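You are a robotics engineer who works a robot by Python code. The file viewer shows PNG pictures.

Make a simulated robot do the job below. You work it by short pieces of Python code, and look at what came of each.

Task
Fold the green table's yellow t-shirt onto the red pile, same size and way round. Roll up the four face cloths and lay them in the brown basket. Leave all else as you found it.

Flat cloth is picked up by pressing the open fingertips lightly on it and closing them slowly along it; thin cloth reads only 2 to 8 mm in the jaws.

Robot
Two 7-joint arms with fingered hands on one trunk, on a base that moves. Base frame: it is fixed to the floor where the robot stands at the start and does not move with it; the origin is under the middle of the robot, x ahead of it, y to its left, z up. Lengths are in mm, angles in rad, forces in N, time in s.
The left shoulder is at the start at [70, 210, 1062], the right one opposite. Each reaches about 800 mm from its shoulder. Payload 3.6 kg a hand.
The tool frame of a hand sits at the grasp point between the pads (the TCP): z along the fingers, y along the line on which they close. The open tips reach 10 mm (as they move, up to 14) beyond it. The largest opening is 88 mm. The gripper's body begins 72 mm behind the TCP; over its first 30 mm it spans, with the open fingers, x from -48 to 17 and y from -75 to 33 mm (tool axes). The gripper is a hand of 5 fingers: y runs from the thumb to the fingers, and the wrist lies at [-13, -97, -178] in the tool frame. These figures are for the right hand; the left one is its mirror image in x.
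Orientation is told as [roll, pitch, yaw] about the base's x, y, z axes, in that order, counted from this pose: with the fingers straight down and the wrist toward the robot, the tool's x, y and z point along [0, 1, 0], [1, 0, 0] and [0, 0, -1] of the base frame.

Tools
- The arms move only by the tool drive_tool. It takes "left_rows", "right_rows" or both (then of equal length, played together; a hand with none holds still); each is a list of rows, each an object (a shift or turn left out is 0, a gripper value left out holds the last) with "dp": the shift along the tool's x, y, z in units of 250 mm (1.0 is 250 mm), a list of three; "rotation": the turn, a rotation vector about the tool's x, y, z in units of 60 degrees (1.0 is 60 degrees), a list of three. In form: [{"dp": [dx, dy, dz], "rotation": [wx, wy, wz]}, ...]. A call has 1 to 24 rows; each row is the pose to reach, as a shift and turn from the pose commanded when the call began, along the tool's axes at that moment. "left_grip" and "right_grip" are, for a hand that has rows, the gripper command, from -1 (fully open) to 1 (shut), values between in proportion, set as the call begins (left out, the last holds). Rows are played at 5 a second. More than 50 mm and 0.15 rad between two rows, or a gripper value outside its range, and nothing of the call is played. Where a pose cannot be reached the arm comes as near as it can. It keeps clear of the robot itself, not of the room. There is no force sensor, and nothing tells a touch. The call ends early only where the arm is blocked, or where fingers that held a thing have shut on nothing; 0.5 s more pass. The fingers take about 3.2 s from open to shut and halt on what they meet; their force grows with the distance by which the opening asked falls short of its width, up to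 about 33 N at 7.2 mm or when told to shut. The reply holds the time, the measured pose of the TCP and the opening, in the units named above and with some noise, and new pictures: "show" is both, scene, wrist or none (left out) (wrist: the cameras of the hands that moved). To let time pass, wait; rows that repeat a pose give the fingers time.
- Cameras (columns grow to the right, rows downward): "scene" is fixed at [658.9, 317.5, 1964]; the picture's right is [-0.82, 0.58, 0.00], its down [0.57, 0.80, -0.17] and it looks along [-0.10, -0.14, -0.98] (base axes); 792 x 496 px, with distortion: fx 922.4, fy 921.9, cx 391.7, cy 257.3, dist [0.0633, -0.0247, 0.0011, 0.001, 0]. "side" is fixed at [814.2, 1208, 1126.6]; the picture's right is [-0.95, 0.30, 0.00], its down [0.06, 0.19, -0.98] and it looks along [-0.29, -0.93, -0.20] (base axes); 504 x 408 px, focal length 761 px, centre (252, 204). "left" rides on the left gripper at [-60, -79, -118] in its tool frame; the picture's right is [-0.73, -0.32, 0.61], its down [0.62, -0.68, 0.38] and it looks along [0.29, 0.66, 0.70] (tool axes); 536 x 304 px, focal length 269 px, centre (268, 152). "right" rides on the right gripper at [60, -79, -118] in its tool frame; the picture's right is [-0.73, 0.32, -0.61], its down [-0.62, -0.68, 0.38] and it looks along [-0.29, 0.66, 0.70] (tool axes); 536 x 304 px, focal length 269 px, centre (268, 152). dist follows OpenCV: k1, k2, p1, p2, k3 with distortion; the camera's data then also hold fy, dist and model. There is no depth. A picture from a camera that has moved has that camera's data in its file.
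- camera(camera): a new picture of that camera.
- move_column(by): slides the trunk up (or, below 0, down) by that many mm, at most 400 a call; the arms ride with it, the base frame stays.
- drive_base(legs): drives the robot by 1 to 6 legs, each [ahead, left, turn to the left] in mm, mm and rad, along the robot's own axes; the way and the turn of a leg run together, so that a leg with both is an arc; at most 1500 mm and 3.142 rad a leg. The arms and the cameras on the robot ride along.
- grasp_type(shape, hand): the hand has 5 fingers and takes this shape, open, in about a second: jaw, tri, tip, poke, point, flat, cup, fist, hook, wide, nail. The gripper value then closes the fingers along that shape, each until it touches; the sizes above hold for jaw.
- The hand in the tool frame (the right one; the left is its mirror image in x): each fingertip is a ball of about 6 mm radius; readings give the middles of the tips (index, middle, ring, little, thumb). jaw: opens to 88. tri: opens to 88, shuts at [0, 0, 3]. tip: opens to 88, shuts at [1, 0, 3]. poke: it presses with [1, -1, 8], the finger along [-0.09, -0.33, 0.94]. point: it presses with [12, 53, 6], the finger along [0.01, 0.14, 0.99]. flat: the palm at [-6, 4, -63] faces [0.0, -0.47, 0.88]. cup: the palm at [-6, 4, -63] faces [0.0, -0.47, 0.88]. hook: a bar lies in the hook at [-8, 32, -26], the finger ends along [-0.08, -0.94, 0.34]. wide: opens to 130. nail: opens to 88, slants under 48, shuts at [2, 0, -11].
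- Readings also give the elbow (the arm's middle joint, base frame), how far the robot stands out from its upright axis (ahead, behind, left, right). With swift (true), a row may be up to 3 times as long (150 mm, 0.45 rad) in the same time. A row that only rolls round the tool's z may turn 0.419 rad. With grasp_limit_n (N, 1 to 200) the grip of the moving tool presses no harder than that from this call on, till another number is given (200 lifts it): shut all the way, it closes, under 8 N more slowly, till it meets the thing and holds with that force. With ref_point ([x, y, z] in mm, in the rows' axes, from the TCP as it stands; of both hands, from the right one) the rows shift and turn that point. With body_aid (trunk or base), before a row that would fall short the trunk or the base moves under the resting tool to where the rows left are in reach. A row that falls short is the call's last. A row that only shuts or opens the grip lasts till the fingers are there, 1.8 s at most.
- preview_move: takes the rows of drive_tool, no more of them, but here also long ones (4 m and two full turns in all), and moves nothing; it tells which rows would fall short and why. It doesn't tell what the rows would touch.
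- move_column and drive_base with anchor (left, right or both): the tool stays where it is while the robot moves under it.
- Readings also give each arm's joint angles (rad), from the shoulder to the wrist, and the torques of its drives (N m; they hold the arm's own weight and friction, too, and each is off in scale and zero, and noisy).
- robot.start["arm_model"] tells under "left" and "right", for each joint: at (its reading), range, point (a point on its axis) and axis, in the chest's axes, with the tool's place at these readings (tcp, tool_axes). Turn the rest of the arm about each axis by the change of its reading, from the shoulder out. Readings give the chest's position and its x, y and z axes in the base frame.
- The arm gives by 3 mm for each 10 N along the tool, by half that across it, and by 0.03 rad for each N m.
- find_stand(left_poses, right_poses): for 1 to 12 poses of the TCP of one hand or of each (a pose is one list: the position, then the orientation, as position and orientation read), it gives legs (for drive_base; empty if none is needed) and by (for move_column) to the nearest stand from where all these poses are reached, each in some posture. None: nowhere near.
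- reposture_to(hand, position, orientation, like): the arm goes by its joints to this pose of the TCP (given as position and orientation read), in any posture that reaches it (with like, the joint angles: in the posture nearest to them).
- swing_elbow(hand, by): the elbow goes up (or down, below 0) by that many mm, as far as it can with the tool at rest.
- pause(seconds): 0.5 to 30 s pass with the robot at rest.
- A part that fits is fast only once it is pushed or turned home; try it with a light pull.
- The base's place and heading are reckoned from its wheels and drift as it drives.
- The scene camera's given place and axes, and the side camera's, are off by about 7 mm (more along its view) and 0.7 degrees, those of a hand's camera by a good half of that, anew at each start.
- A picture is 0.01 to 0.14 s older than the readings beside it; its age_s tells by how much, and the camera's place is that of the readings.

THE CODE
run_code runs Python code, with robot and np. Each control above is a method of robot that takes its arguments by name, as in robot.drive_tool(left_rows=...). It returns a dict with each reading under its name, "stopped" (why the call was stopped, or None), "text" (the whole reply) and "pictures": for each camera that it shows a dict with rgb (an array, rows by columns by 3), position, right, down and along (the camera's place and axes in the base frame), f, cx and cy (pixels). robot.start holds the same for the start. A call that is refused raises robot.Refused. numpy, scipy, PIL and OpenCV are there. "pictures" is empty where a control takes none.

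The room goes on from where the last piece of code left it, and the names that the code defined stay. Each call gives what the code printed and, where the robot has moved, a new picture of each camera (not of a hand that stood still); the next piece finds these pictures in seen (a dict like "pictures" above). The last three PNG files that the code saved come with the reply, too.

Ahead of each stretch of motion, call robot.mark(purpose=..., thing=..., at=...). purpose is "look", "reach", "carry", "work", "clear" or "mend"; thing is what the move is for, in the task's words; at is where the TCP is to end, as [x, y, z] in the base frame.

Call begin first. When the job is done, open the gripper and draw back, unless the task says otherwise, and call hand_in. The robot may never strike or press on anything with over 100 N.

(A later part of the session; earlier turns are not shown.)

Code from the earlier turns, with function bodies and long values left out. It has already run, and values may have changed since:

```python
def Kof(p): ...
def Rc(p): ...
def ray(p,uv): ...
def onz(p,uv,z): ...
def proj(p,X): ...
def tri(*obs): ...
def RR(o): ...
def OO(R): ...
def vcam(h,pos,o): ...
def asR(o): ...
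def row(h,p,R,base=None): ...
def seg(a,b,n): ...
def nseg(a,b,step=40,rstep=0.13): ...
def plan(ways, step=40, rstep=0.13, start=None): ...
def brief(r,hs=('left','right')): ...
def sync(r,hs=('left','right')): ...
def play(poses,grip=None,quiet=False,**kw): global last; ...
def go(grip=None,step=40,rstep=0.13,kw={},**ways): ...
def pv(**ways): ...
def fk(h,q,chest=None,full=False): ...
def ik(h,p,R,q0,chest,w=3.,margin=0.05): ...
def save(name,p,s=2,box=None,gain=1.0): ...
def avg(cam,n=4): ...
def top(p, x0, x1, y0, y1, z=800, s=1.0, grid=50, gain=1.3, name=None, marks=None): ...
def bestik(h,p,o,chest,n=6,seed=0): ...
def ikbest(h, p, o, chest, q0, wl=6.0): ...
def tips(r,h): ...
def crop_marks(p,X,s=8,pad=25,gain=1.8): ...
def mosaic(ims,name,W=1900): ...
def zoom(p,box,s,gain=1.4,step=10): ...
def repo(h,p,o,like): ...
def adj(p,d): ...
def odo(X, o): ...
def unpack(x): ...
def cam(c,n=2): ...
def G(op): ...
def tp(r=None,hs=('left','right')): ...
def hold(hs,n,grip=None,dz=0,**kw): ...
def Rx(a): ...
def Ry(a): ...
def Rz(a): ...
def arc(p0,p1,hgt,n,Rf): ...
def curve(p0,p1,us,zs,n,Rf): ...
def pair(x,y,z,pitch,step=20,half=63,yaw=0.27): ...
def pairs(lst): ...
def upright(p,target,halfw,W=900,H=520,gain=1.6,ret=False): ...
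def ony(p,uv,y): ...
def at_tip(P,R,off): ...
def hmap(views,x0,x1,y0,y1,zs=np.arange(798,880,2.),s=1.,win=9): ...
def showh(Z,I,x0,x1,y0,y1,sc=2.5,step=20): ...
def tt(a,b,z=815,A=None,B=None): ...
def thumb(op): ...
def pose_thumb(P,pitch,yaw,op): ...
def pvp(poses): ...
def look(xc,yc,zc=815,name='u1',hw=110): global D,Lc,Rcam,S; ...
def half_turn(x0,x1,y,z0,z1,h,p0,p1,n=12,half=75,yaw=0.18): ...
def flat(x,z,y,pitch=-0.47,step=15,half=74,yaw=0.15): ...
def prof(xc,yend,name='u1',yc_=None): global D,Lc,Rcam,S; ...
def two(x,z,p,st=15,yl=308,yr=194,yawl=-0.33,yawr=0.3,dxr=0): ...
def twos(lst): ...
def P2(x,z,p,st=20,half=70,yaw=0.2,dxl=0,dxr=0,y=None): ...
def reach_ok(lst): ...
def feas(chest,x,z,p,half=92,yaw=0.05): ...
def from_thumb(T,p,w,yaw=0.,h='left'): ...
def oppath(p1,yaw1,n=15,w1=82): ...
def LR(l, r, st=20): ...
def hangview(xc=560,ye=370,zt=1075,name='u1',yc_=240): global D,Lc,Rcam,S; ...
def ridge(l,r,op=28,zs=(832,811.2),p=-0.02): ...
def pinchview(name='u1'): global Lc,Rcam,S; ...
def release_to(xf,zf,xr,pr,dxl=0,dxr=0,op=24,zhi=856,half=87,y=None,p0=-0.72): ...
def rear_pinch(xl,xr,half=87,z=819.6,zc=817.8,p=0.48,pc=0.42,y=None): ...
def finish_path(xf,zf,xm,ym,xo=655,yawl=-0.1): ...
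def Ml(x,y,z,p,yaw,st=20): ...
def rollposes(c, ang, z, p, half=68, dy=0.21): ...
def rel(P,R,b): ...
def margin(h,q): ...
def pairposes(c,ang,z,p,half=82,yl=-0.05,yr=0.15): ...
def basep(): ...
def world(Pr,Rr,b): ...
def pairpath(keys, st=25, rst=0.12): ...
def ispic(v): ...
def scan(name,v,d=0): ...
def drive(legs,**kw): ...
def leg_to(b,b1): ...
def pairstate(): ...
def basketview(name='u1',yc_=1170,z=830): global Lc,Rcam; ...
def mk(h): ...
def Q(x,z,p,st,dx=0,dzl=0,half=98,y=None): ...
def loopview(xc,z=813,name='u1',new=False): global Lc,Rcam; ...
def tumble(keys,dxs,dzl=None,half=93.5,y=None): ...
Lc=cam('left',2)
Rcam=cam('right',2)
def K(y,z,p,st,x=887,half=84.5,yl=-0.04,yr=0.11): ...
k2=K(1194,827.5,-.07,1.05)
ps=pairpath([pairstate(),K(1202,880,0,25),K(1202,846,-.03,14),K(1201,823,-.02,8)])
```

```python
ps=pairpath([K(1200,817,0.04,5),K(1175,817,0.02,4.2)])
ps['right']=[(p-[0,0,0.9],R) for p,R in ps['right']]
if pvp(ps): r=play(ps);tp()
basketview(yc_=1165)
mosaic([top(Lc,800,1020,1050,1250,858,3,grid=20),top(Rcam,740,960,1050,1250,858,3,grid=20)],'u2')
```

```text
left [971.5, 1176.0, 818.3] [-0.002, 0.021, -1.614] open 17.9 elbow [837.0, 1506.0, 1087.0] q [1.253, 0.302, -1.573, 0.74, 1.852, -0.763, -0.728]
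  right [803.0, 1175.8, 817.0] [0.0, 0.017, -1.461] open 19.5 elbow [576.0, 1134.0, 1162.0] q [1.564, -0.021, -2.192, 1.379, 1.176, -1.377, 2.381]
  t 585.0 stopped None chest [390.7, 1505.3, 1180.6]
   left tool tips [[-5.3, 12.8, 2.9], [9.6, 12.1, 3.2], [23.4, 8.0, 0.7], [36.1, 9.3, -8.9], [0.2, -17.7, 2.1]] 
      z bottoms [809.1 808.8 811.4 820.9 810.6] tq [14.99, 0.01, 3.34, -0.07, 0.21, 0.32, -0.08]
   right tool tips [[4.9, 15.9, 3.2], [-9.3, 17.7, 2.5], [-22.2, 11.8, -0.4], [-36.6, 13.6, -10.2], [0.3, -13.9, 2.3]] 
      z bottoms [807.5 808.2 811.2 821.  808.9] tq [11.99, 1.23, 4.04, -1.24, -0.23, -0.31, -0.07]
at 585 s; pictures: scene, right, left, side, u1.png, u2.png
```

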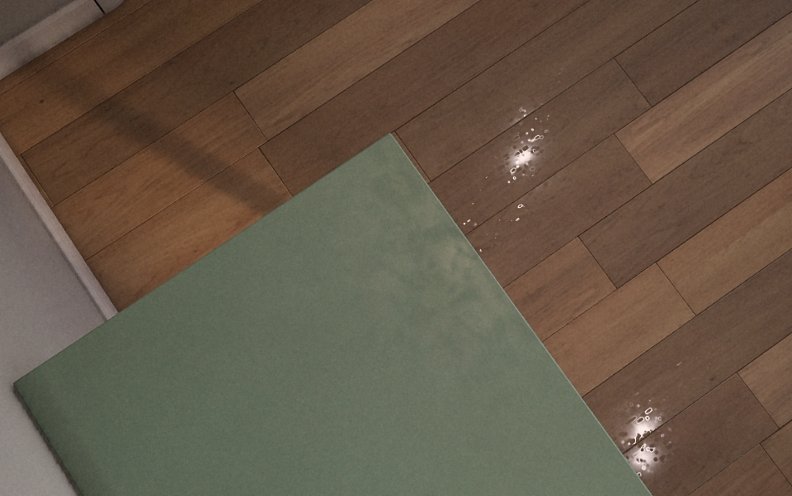

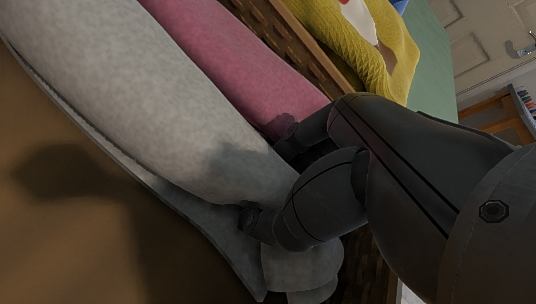

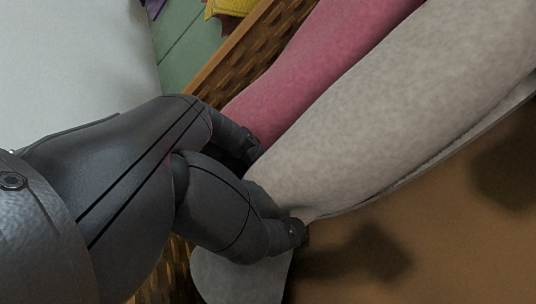

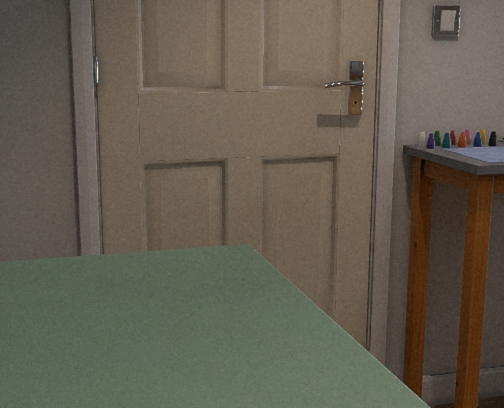

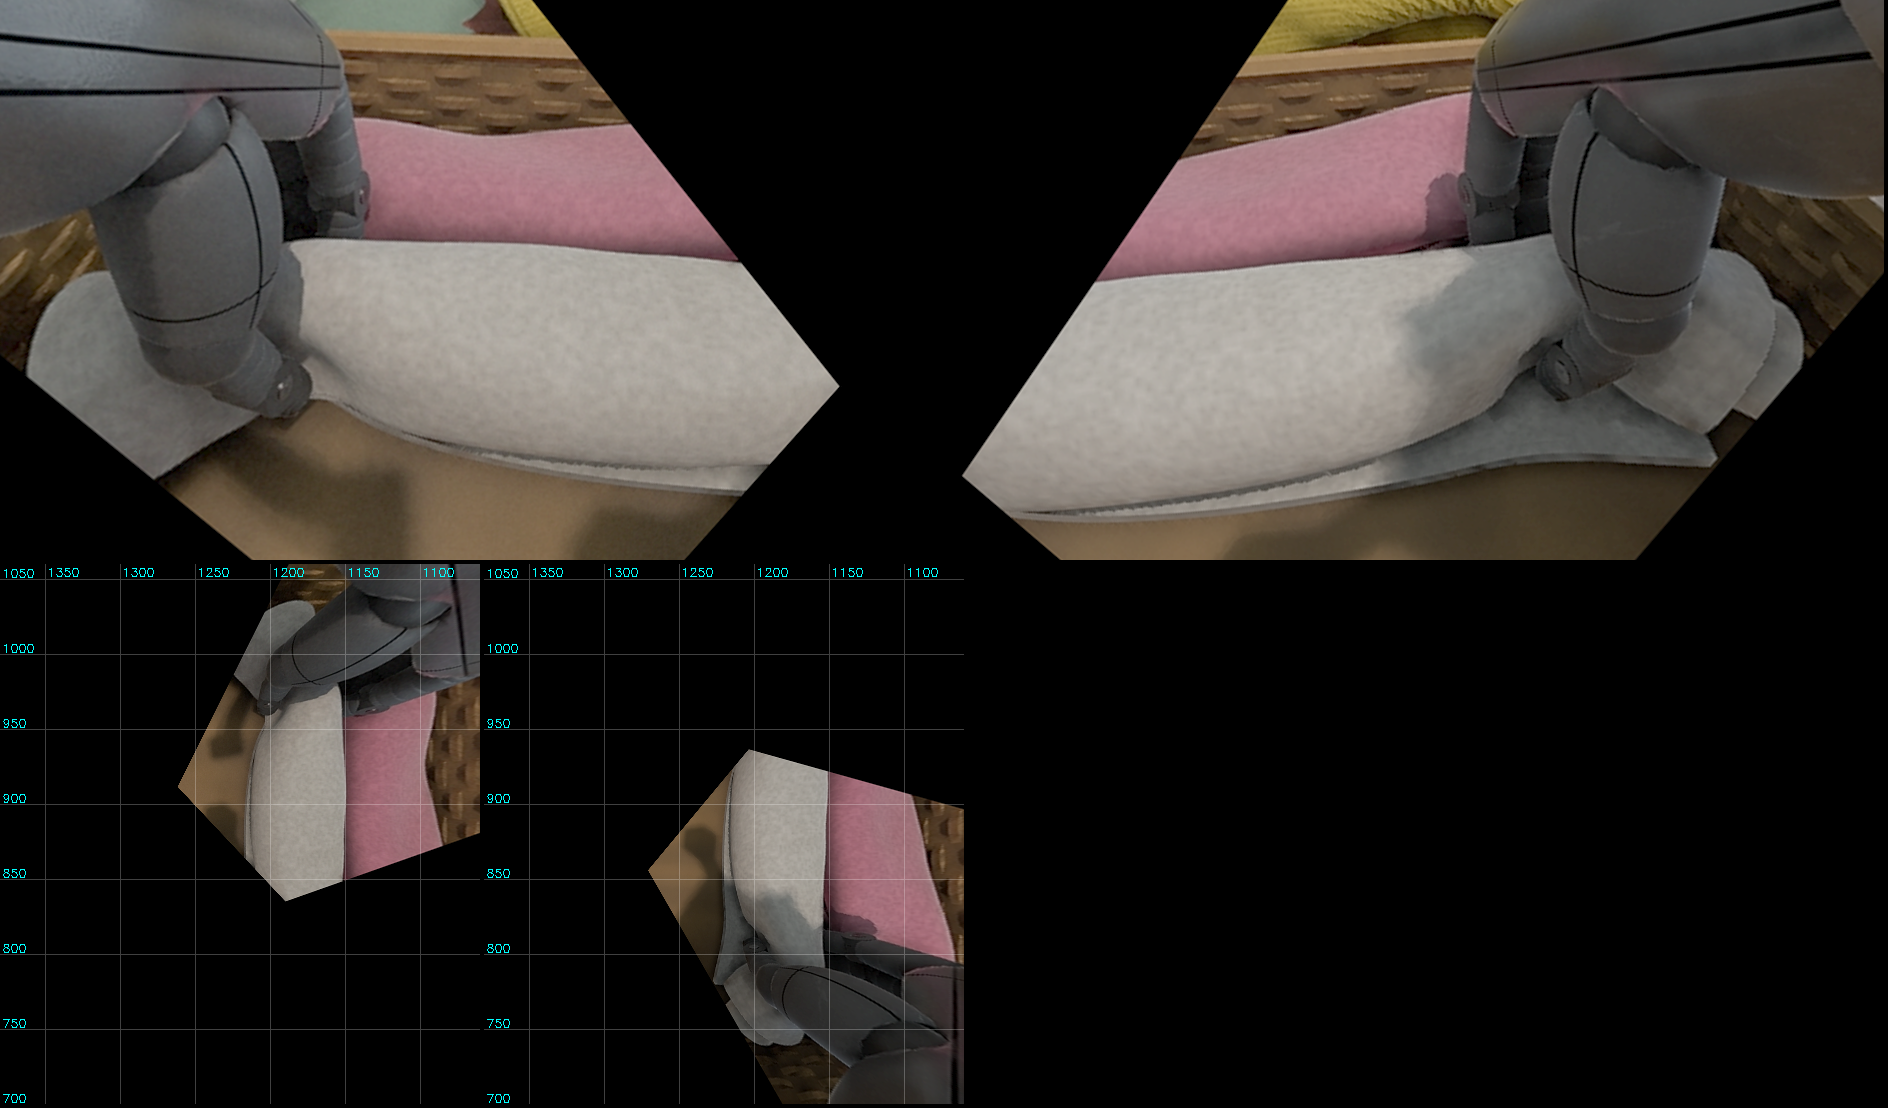

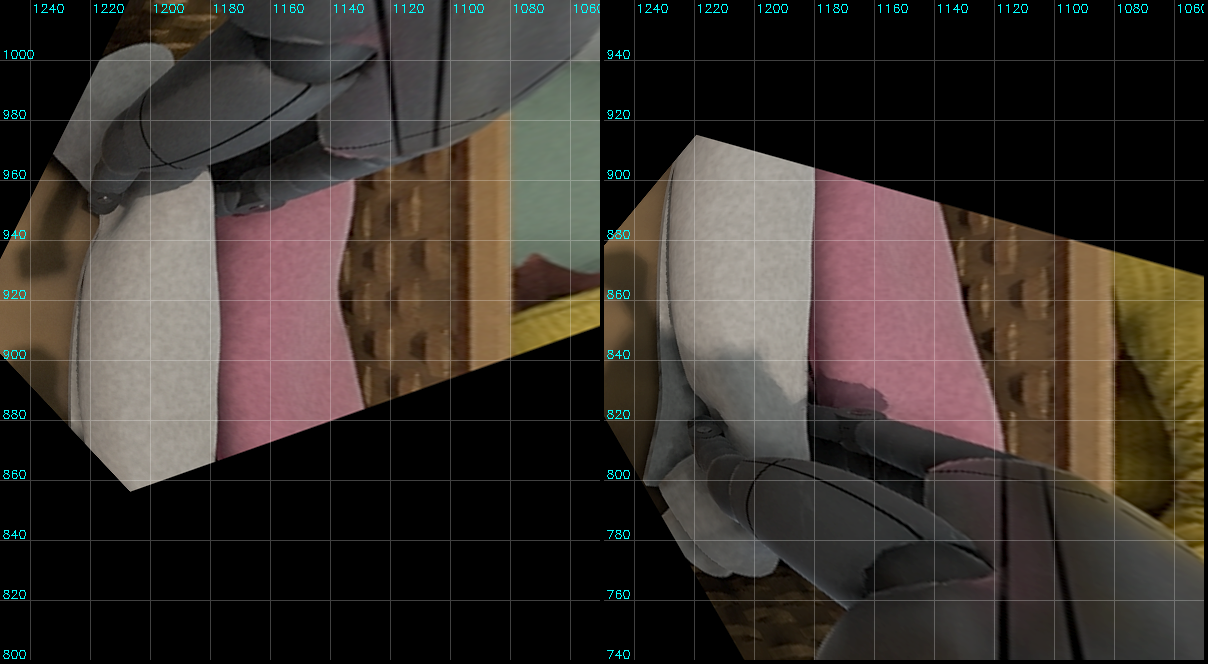

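```python
robot.mark(purpose='clear',thing='white and pink rolls in the basket',at=[850,1190,950])
k0=K(1175,817,0.02,5);k1=K(1177,823.5,-0.02,3.4);k2=K(1189,827,-.06,2.4)
ps=pairpath([k0,k1,k2,K(1192,837,-.06,5),K(1192,858,-.03,8),K(1192,882,0,13),(850,1190,-1.3,950,0.08,87,-0.04,0.06,25)])
print(len(ps['left']))
if pvp(ps):
    play(pairpath([k0,k1,k2]),{'left':G(56),'right':G(56)},quiet=True);tp()
    r=play(pairpath([k2,K(1192,837,-.06,5),K(1192,858,-.03,8),K(1192,882,0,13),(850,1190,-1.3,950,0.08,87,-0.04,0.06,25)]))
Lc=cam('left',3);Rcam=cam('right',3)
mosaic([top(Lc,720,1060,1070,1290,825,3.6,grid=20,gain=1.6),top(Rcam,720,1060,1070,1290,825,3.6,grid=20,gain=1.6)],'u1')
```

```text
21
   left tool tips [[-5.3, 33.9, 3.2], [9.1, 34.6, 2.6], [23.1, 35.7, -0.4], [35.2, 35.1, -10.0], [-0.2, -35.7, 3.3]] 
      z bottoms [819.8 820.4 823.4 833.  815.4] tq [15.94, 1.32, 4.5, 0.11, 0.29, 0.33, -0.07]
   right tool tips [[4.7, 34.3, 3.0], [-9.1, 33.6, 3.5], [-22.4, 33.8, -0.4], [-35.4, 36.8, -9.2], [-0.5, -33.8, 3.1]] 
      z bottoms [820.2 819.7 823.7 832.7 816.1] tq [12.74, 0.0, 3.89, -1.64, -0.38, -0.38, -0.05]
  left [934.3, 1214.3, 949.9] [-0.002, 0.08, -1.335] open 56.2 elbow [876.0, 1585.0, 1181.0] q [1.602, 0.599, -1.751, 1.452, 1.497, -0.855, 0.22]
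  right [765.9, 1167.6, 950.1] [0.007, 0.079, -1.239] open 55.4 elbow [521.0, 1098.0, 1291.0] q [2.002, 0.182, -2.197, 1.817, 1.37, -1.267, 2.224]
  t 590.1 stopped None chest [390.6, 1504.4, 1178.1]
at 590 s; pictures: scene, right, left, side, u1.png
```

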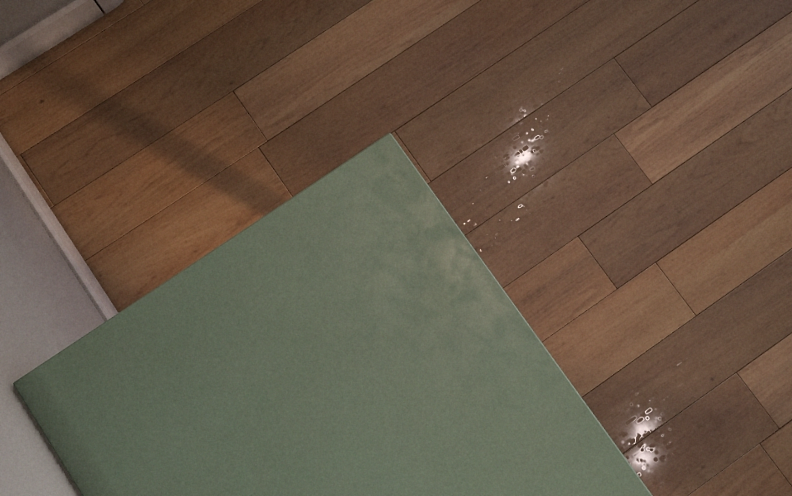

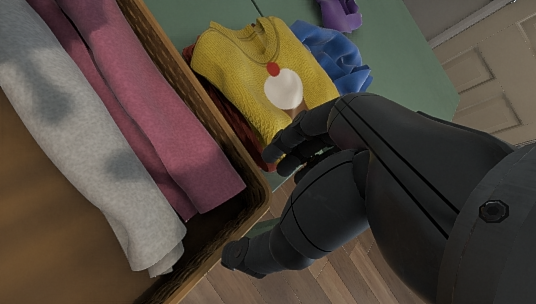

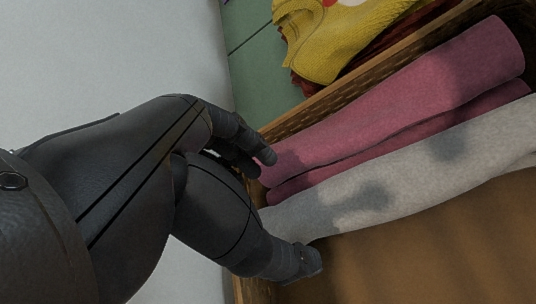

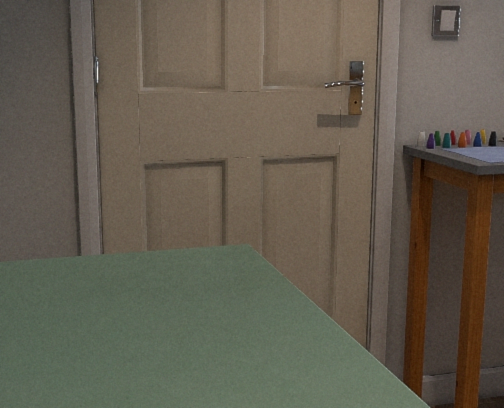

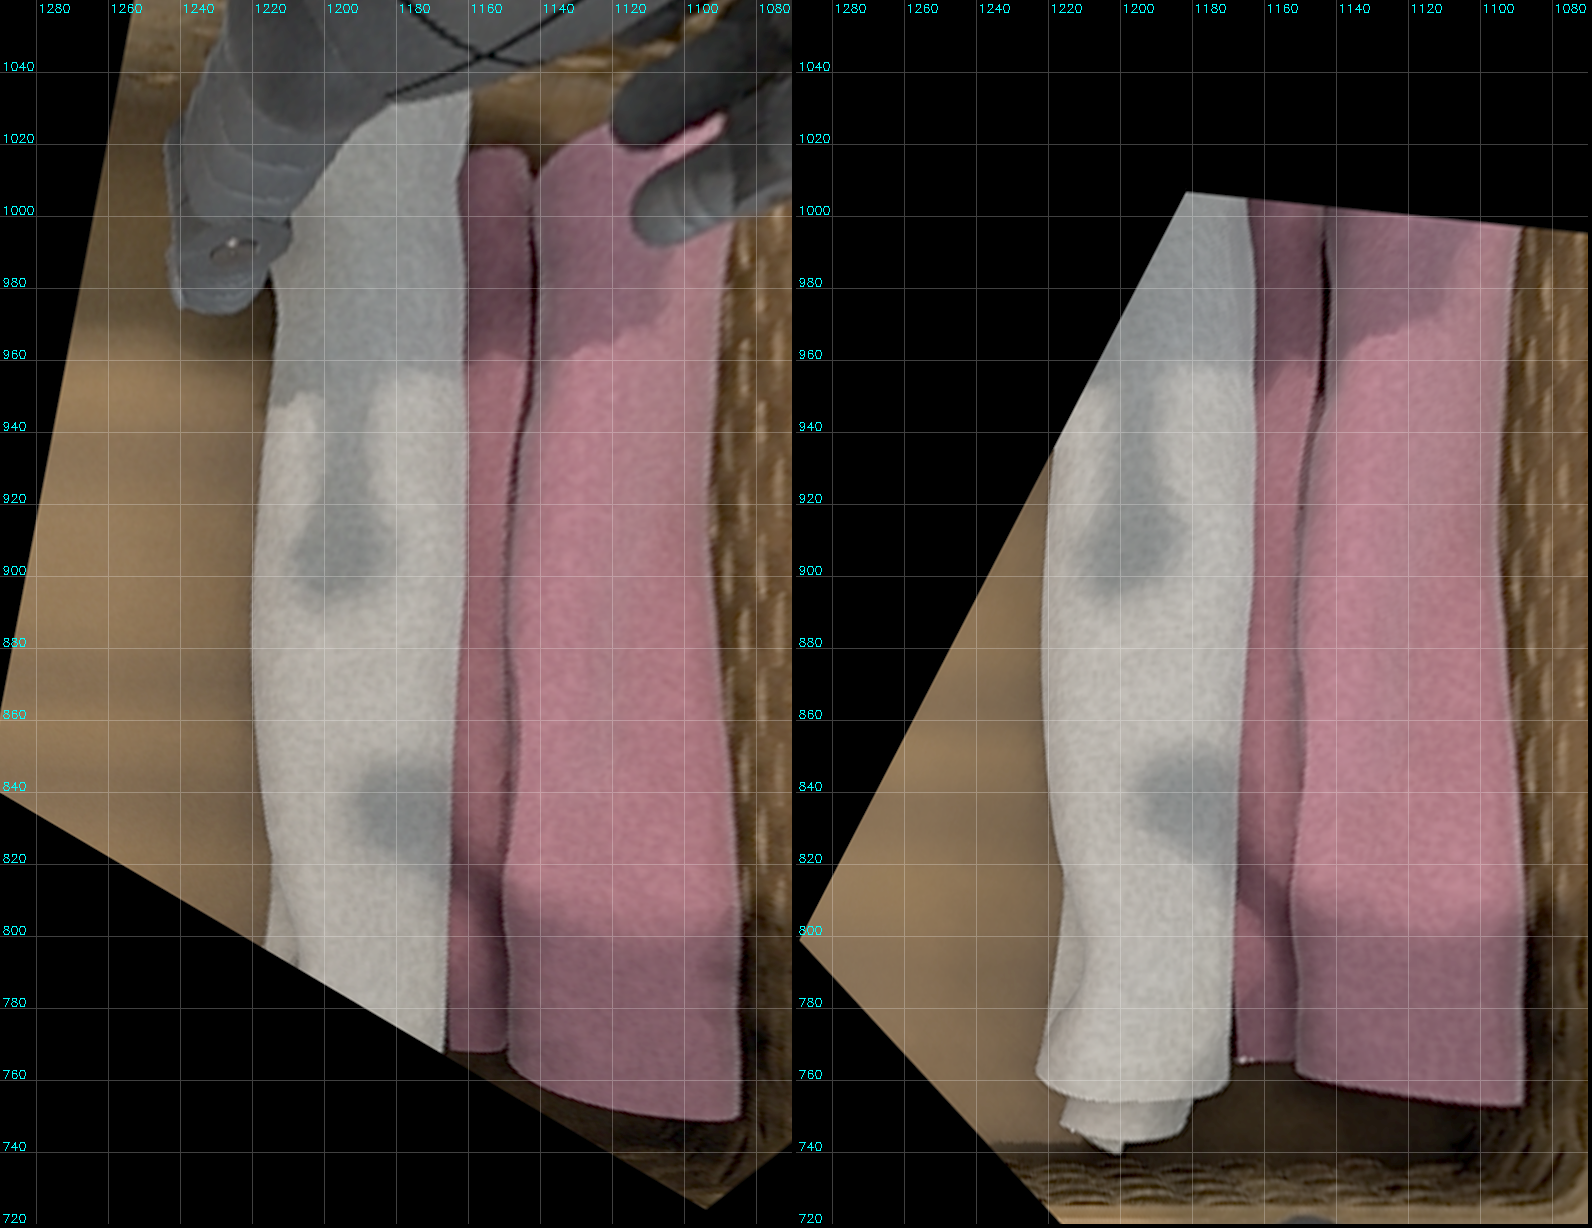

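```python
robot.mark(purpose='mend',thing='white roll, to the far wall of the basket',at=[887,1290,823])
ps=pairpath([pairstate(),K(1194,880,0,25),K(1193,848,-.06,14),K(1194,828,-.1,8)])
if pvp(ps):
    play(ps,quiet=True)
    r=play(pairpath([K(1194,828,-.1,8),K(1196,825,-.05,0.6)]),{'left':G(34),'right':G(34)},quiet=True);tp()
    r=play(pairpath([K(1196,825,-.05,8),K(1203,838,-.03,6),K(1218,848,0,8)]))
Lc=cam('left',2);Rcam=cam('right',2)
basketview(yc_=1180)
```

```text
left tool tips [[-5.0, 15.9, 3.3], [9.1, 13.4, 2.6], [23.0, 10.6, 1.2], [35.4, 12.3, -10.0], [-0.8, -12.6, 1.7]] 
      z bottoms [817.4 818.  819.3 830.6 817.4] tq [14.3, 1.57, 3.77, -0.16, -0.02, 0.17, -0.1]
   right tool tips [[5.0, 15.2, 3.6], [-9.5, 14.5, 3.1], [-22.4, 11.3, 0.6], [-36.3, 11.6, -10.6], [0.1, -13.3, 2.6]] 
      z bottoms [816.9 817.4 819.8 831.1 816.4] tq [12.24, 1.02, 3.91, -1.08, -0.28, -0.23, -0.01]
  left [971.5, 1219.0, 848.2] [0.0, 0.0, -1.611] open 16.8 elbow [866.0, 1573.0, 1105.0] q [1.321, 0.546, -1.62, 1.11, 1.785, -0.73, -0.553]
  right [803.6, 1218.9, 848.3] [-0.005, -0.003, -1.463] open 21.1 elbow [592.0, 1163.0, 1194.0] q [1.691, -0.129, -2.215, 1.45, 1.321, -1.417, 2.463]
  t 597.2 stopped None chest [391.5, 1504.7, 1174.6]
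at 597 s; pictures: scene, right, left, side, u1.png
```

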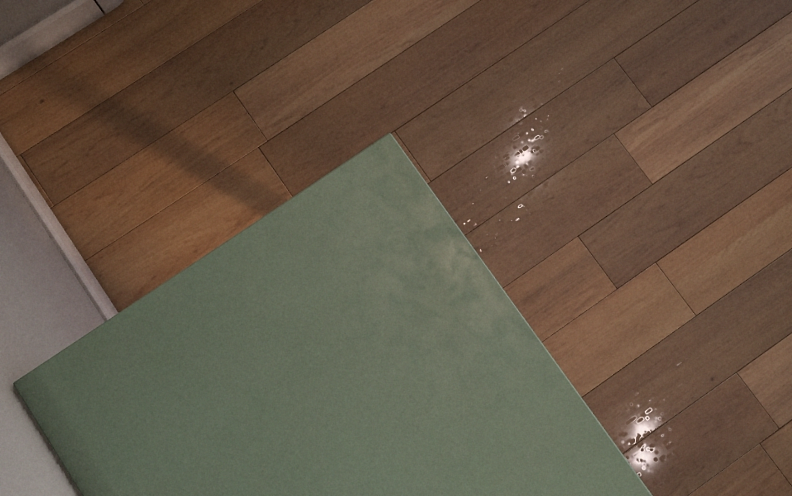

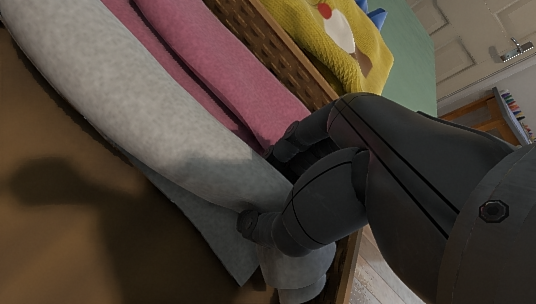

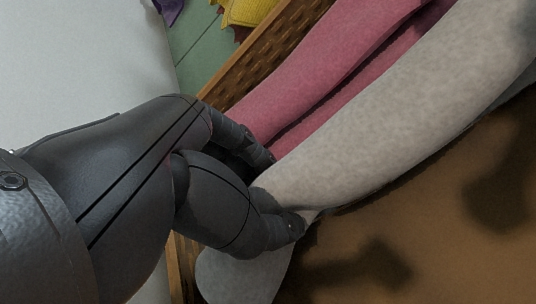

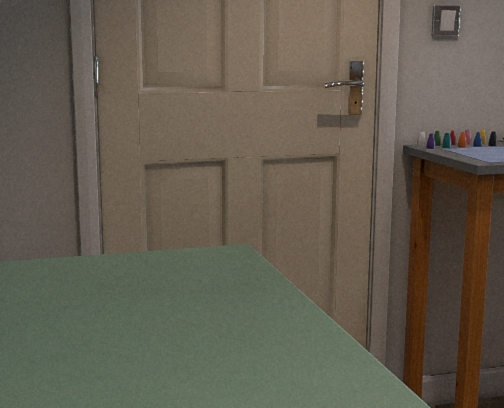

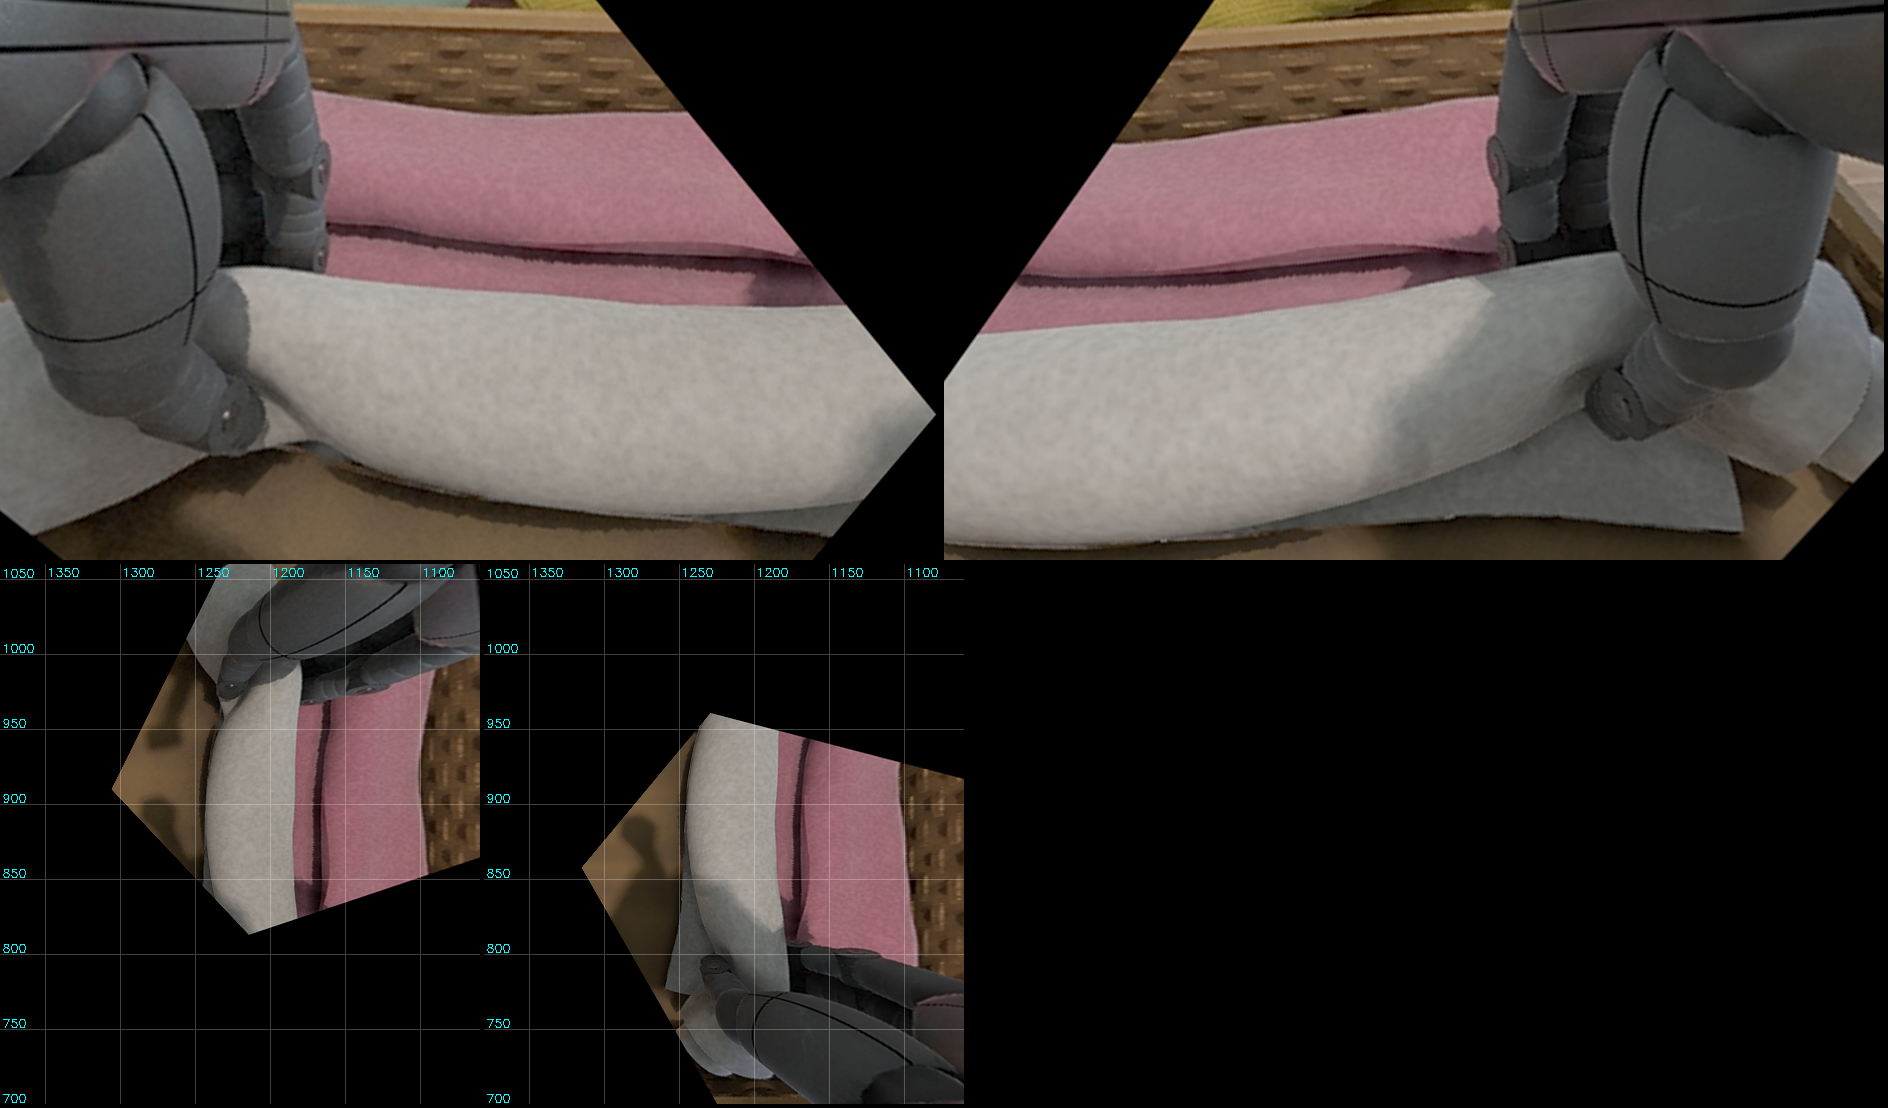

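```python
path=[K(1218,848,0,8),K(1228,874,0.05,14,yr=0.14),K(1302,874,0.12,20,yr=0.16),K(1301,846,0.12,12,yr=0.16)]
ps=pairpath(path+[K(1296,830,0.1,8,yr=0.16),K(1291,821,0.08,6,yr=0.16)])
ok=pvp(ps);print(ok)
if ok:
    r=play(pairpath(path[:3]));
    Lc=cam('left',2);Rcam=cam('right',2)
    mosaic([top(Lc,700,1060,1070,1400,858,2.4,grid=20,gain=1.6),top(Rcam,700,1060,1070,1400,858,2.4,grid=20,gain=1.6)],'u1')
```

```text
True
  left [971.5, 1302.8, 874.2] [-0.004, 0.119, -1.609] open 16.8 elbow [876.0, 1642.0, 1132.0] q [1.407, 0.778, -1.667, 1.393, 1.707, -0.852, -0.426]
  right [803.6, 1302.6, 874.2] [0.019, 0.115, -1.407] open 21.1 elbow [601.0, 1188.0, 1210.0] q [1.742, -0.209, -2.108, 1.503, 1.422, -1.414, 2.498]
  t 598.9 stopped None chest [391.5, 1505.6, 1173.8]
at 599 s; pictures: scene, right, left, side, u1.png
```

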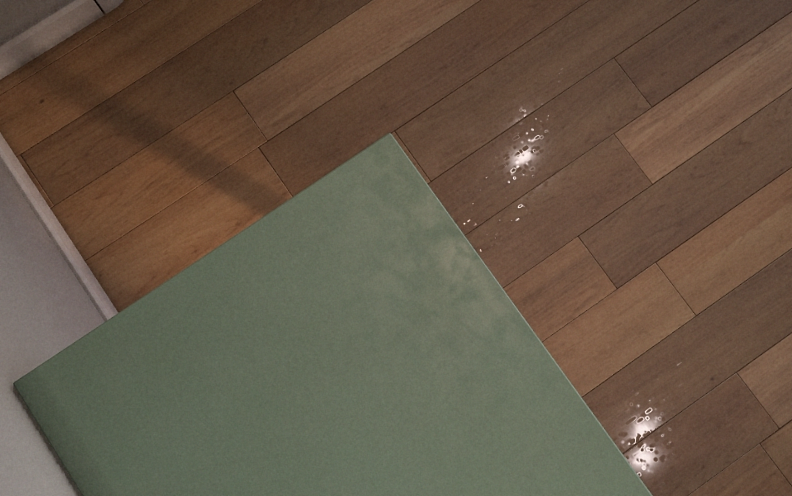

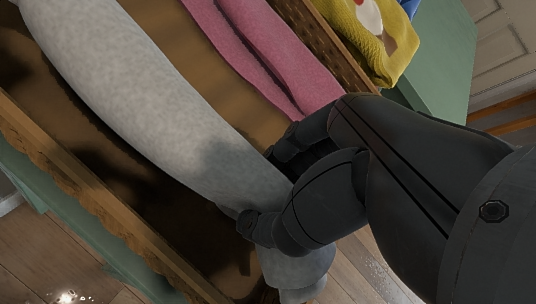

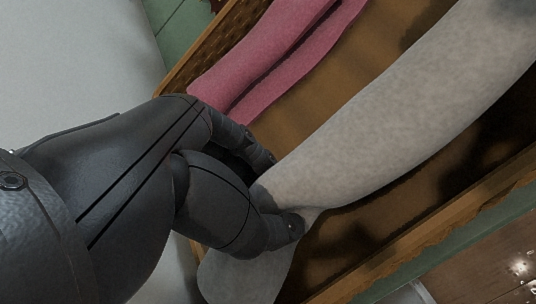

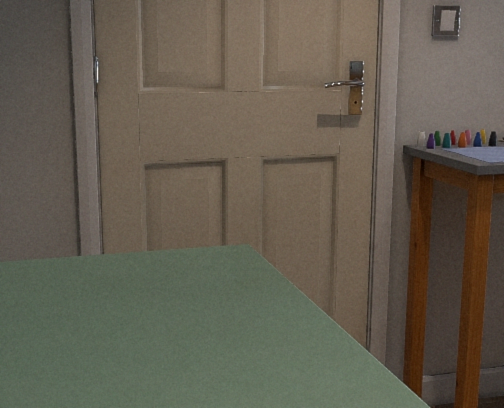

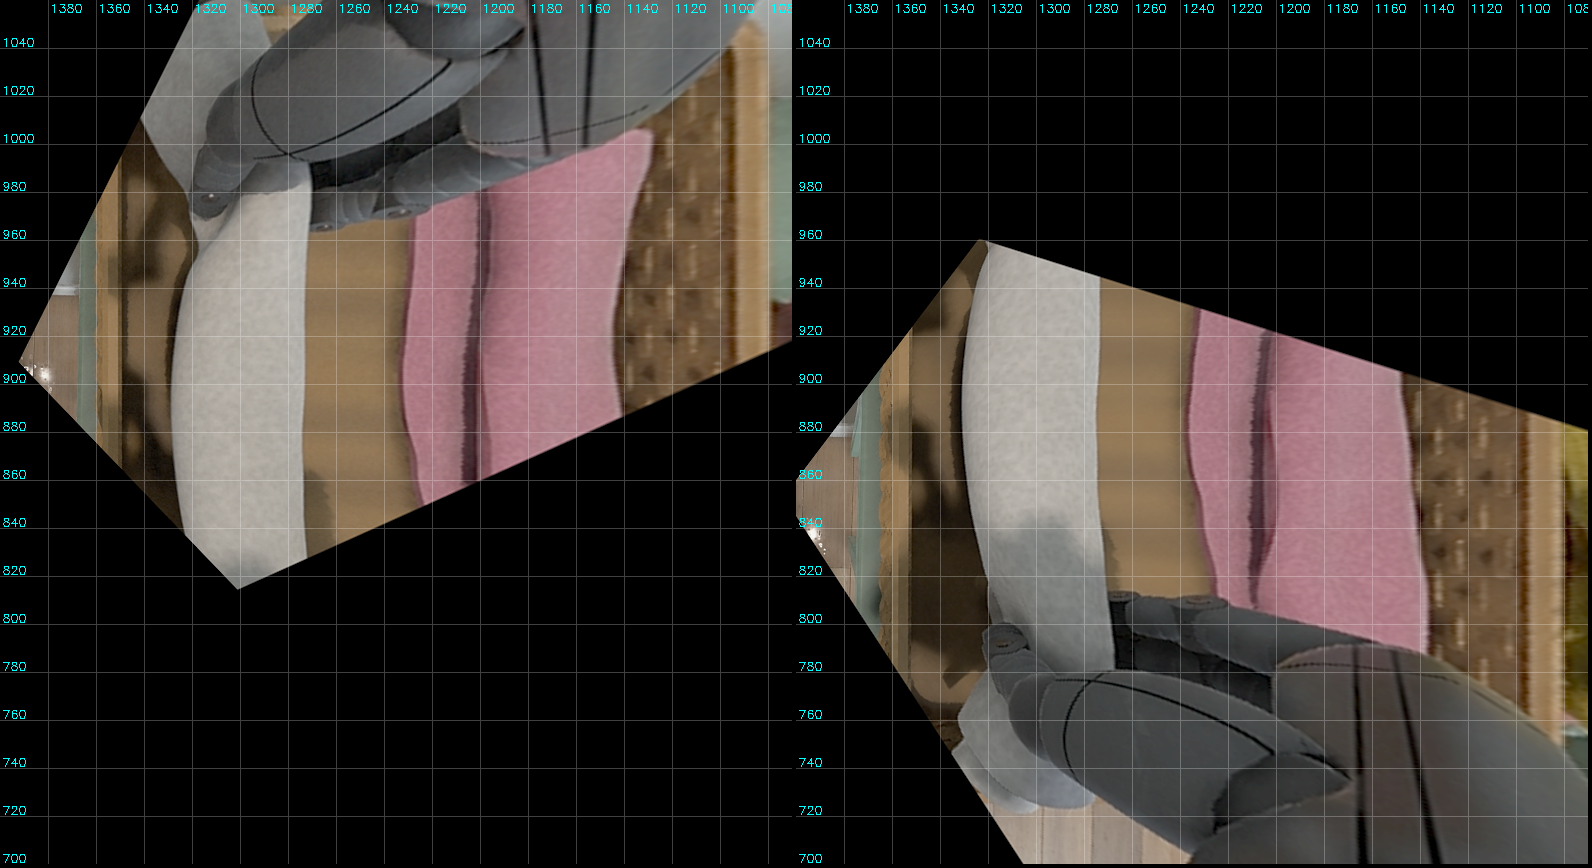

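```python
k2=K(1306,821,0.08,6,yr=0.16,x=889)
ps=pairpath([path[2],K(1316,866,0.12,10,yr=0.16,x=889),K(1316,846,0.12,10,yr=0.16,x=889),K(1312,830,0.1,8,yr=0.16,x=889),k2])
k3=K(1303,825,0.08,0.65,yr=0.16,x=889)
if pvp(ps):
    play(ps,quiet=True);tp()
    r=play(pairpath([k2,k3]),{'left':G(58),'right':G(58)});tp()
basketview(yc_=1290)
```

```text
left tool tips [[-5.7, 14.7, 3.2], [8.9, 11.9, 2.8], [23.4, 9.9, 1.3], [36.4, 9.5, -9.9], [0.6, -15.2, 3.6]] 
      z bottoms [811.8 812.4 814.  825.1 813.9] tq [12.36, 1.33, 4.36, -0.42, 0.0, 0.32, -0.06]
   right tool tips [[5.2, 16.0, 3.2], [-9.5, 14.5, 3.1], [-22.4, 11.3, 0.6], [-36.3, 11.6, -10.6], [1.1, -15.9, 2.2]] 
      z bottoms [811.6 811.7 814.3 825.2 815. ] tq [11.17, 0.15, 3.47, -1.74, -0.22, -0.41, -0.03]
  left [973.0, 1304.2, 825.1] [-0.002, 0.082, -1.611] open 58.9 elbow [872.0, 1639.0, 1107.0] q [1.316, 0.761, -1.679, 1.33, 1.735, -0.737, -0.517]
  right [805.3, 1304.1, 824.3] [0.012, 0.077, -1.408] open 59.3 elbow [608.0, 1203.0, 1169.0] q [1.62, -0.267, -2.171, 1.405, 1.335, -1.408, 2.517]
  t 604.2 stopped None chest [391.5, 1505.5, 1171.2]
   left tool tips [[-5.5, 34.0, 2.5], [8.9, 35.4, 3.5], [23.5, 35.4, -1.2], [36.2, 36.9, -11.0], [-0.5, -36.3, 3.8]] 
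      z bottoms [813.8 812.7 817.3 827.  818.3] tq [13.91, 1.36, 5.4, -0.36, 0.2, 0.35, -0.08]
   right tool tips [[5.2, 35.0, 3.8], [-8.8, 35.0, 4.2], [-23.2, 34.0, -0.1], [-35.3, 34.5, -9.7], [0.4, -36.2, 2.5]] 
      z bottoms [811.9 811.3 815.5 824.9 818.6] tq [12.64, 0.87, 4.48, -0.88, -0.22, -0.38, -0.04]
at 604 s; pictures: scene, right, left, side, u1.png
```

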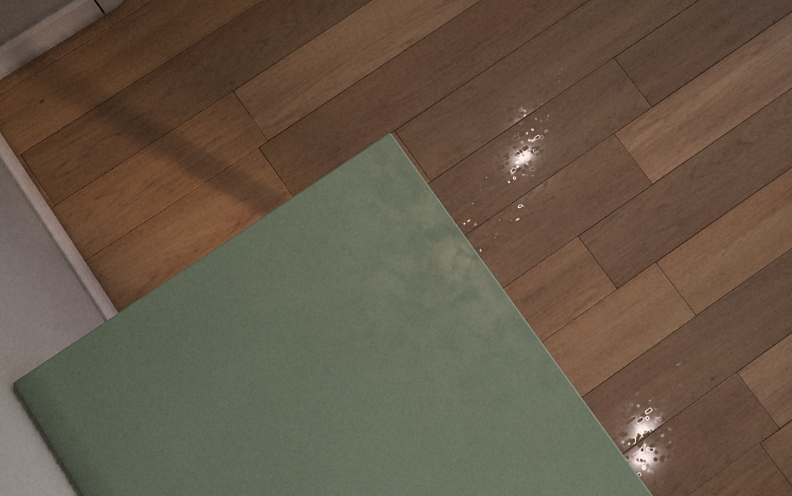

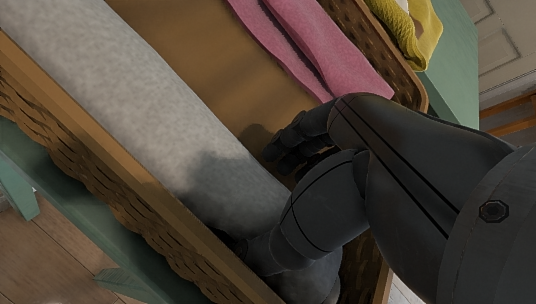

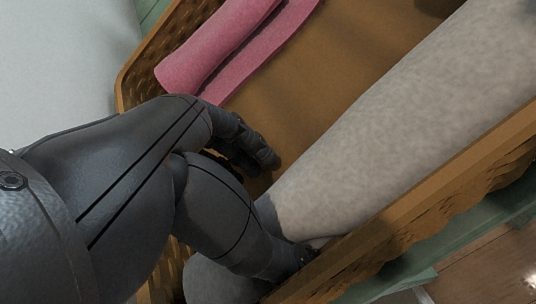

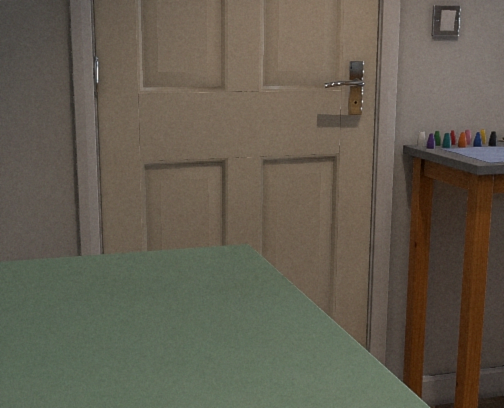

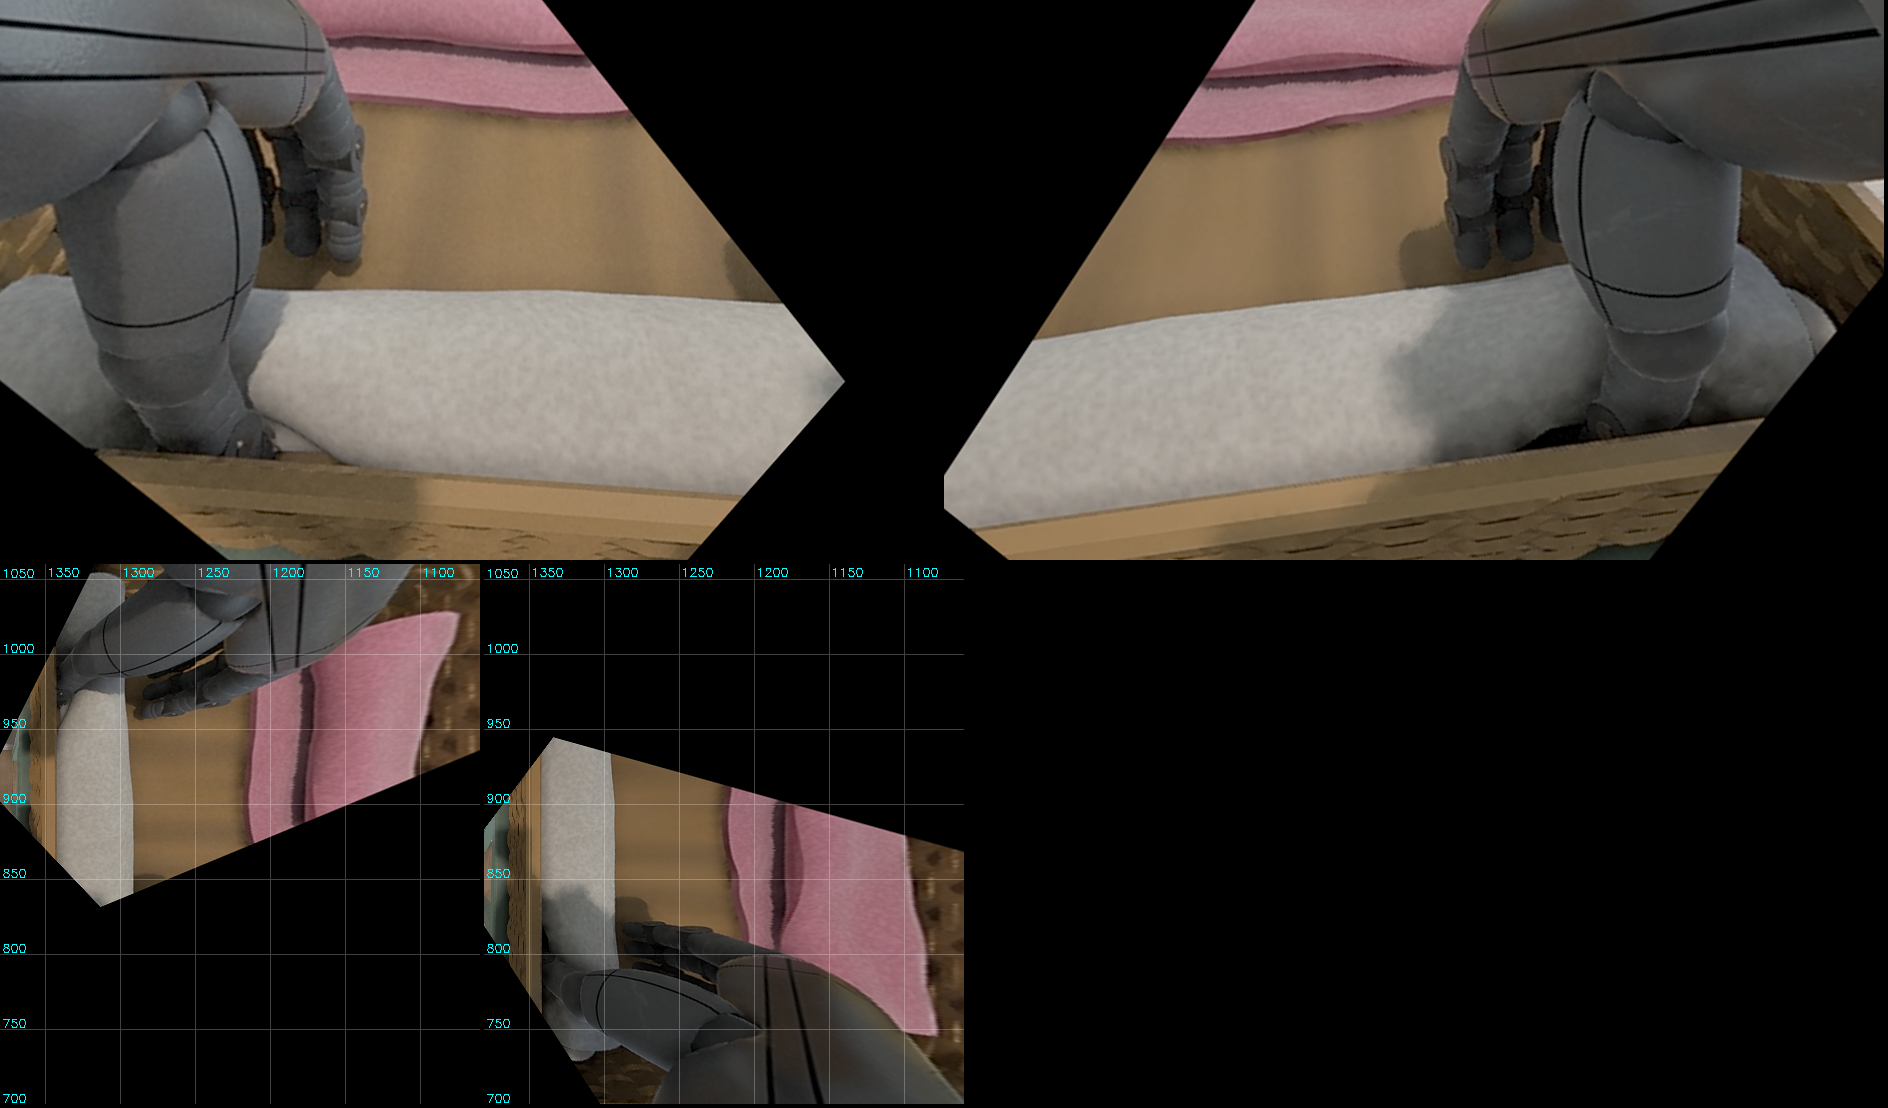

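```python
Llow,Rlow=Lc,Rcam;print(Lc['position'],Rcam['position'])
robot.mark(purpose='mend',thing='pink roll, wound over its tail',at=[887,1225,828])
ps=pairpath([k3,K(1302,856,0.08,8,yr=0.16,x=889),K(1285,878,0.05,14,yr=0.14),K(1165,880,-0.05,28,yl=-0.03,yr=0.08,half=85),K(1146,864,-0.08,12,yl=-0.03,yr=0.06,half=85)])
if pvp(ps): r=play(ps)
Lc=cam('left',2);Rcam=cam('right',2)
mosaic([top(Lc,800,1060,1070,1260,825,3.4,grid=20,gain=1.6,marks=mk('left')),top(Rcam,720,980,1070,1260,825,3.4,grid=20,gain=1.6,marks=mk('right'))],'u1')
```

```text
[ 918.5 1376.4  951.1] [ 848.8 1388.3  953. ]
  left [971.6, 1146.5, 863.8] [0.003, -0.082, -1.6] open 58.9 elbow [843.0, 1508.0, 1099.0] q [1.312, 0.319, -1.543, 0.813, 1.859, -0.731, -0.672]
  right [802.4, 1146.5, 864.4] [-0.002, -0.082, -1.515] open 59.3 elbow [576.0, 1137.0, 1206.0] q [1.731, -0.033, -2.265, 1.44, 1.288, -1.412, 2.417]
  t 607.7 stopped None chest [391.3, 1504.5, 1175.1]
at 608 s; pictures: scene, right, left, side, u1.png
```

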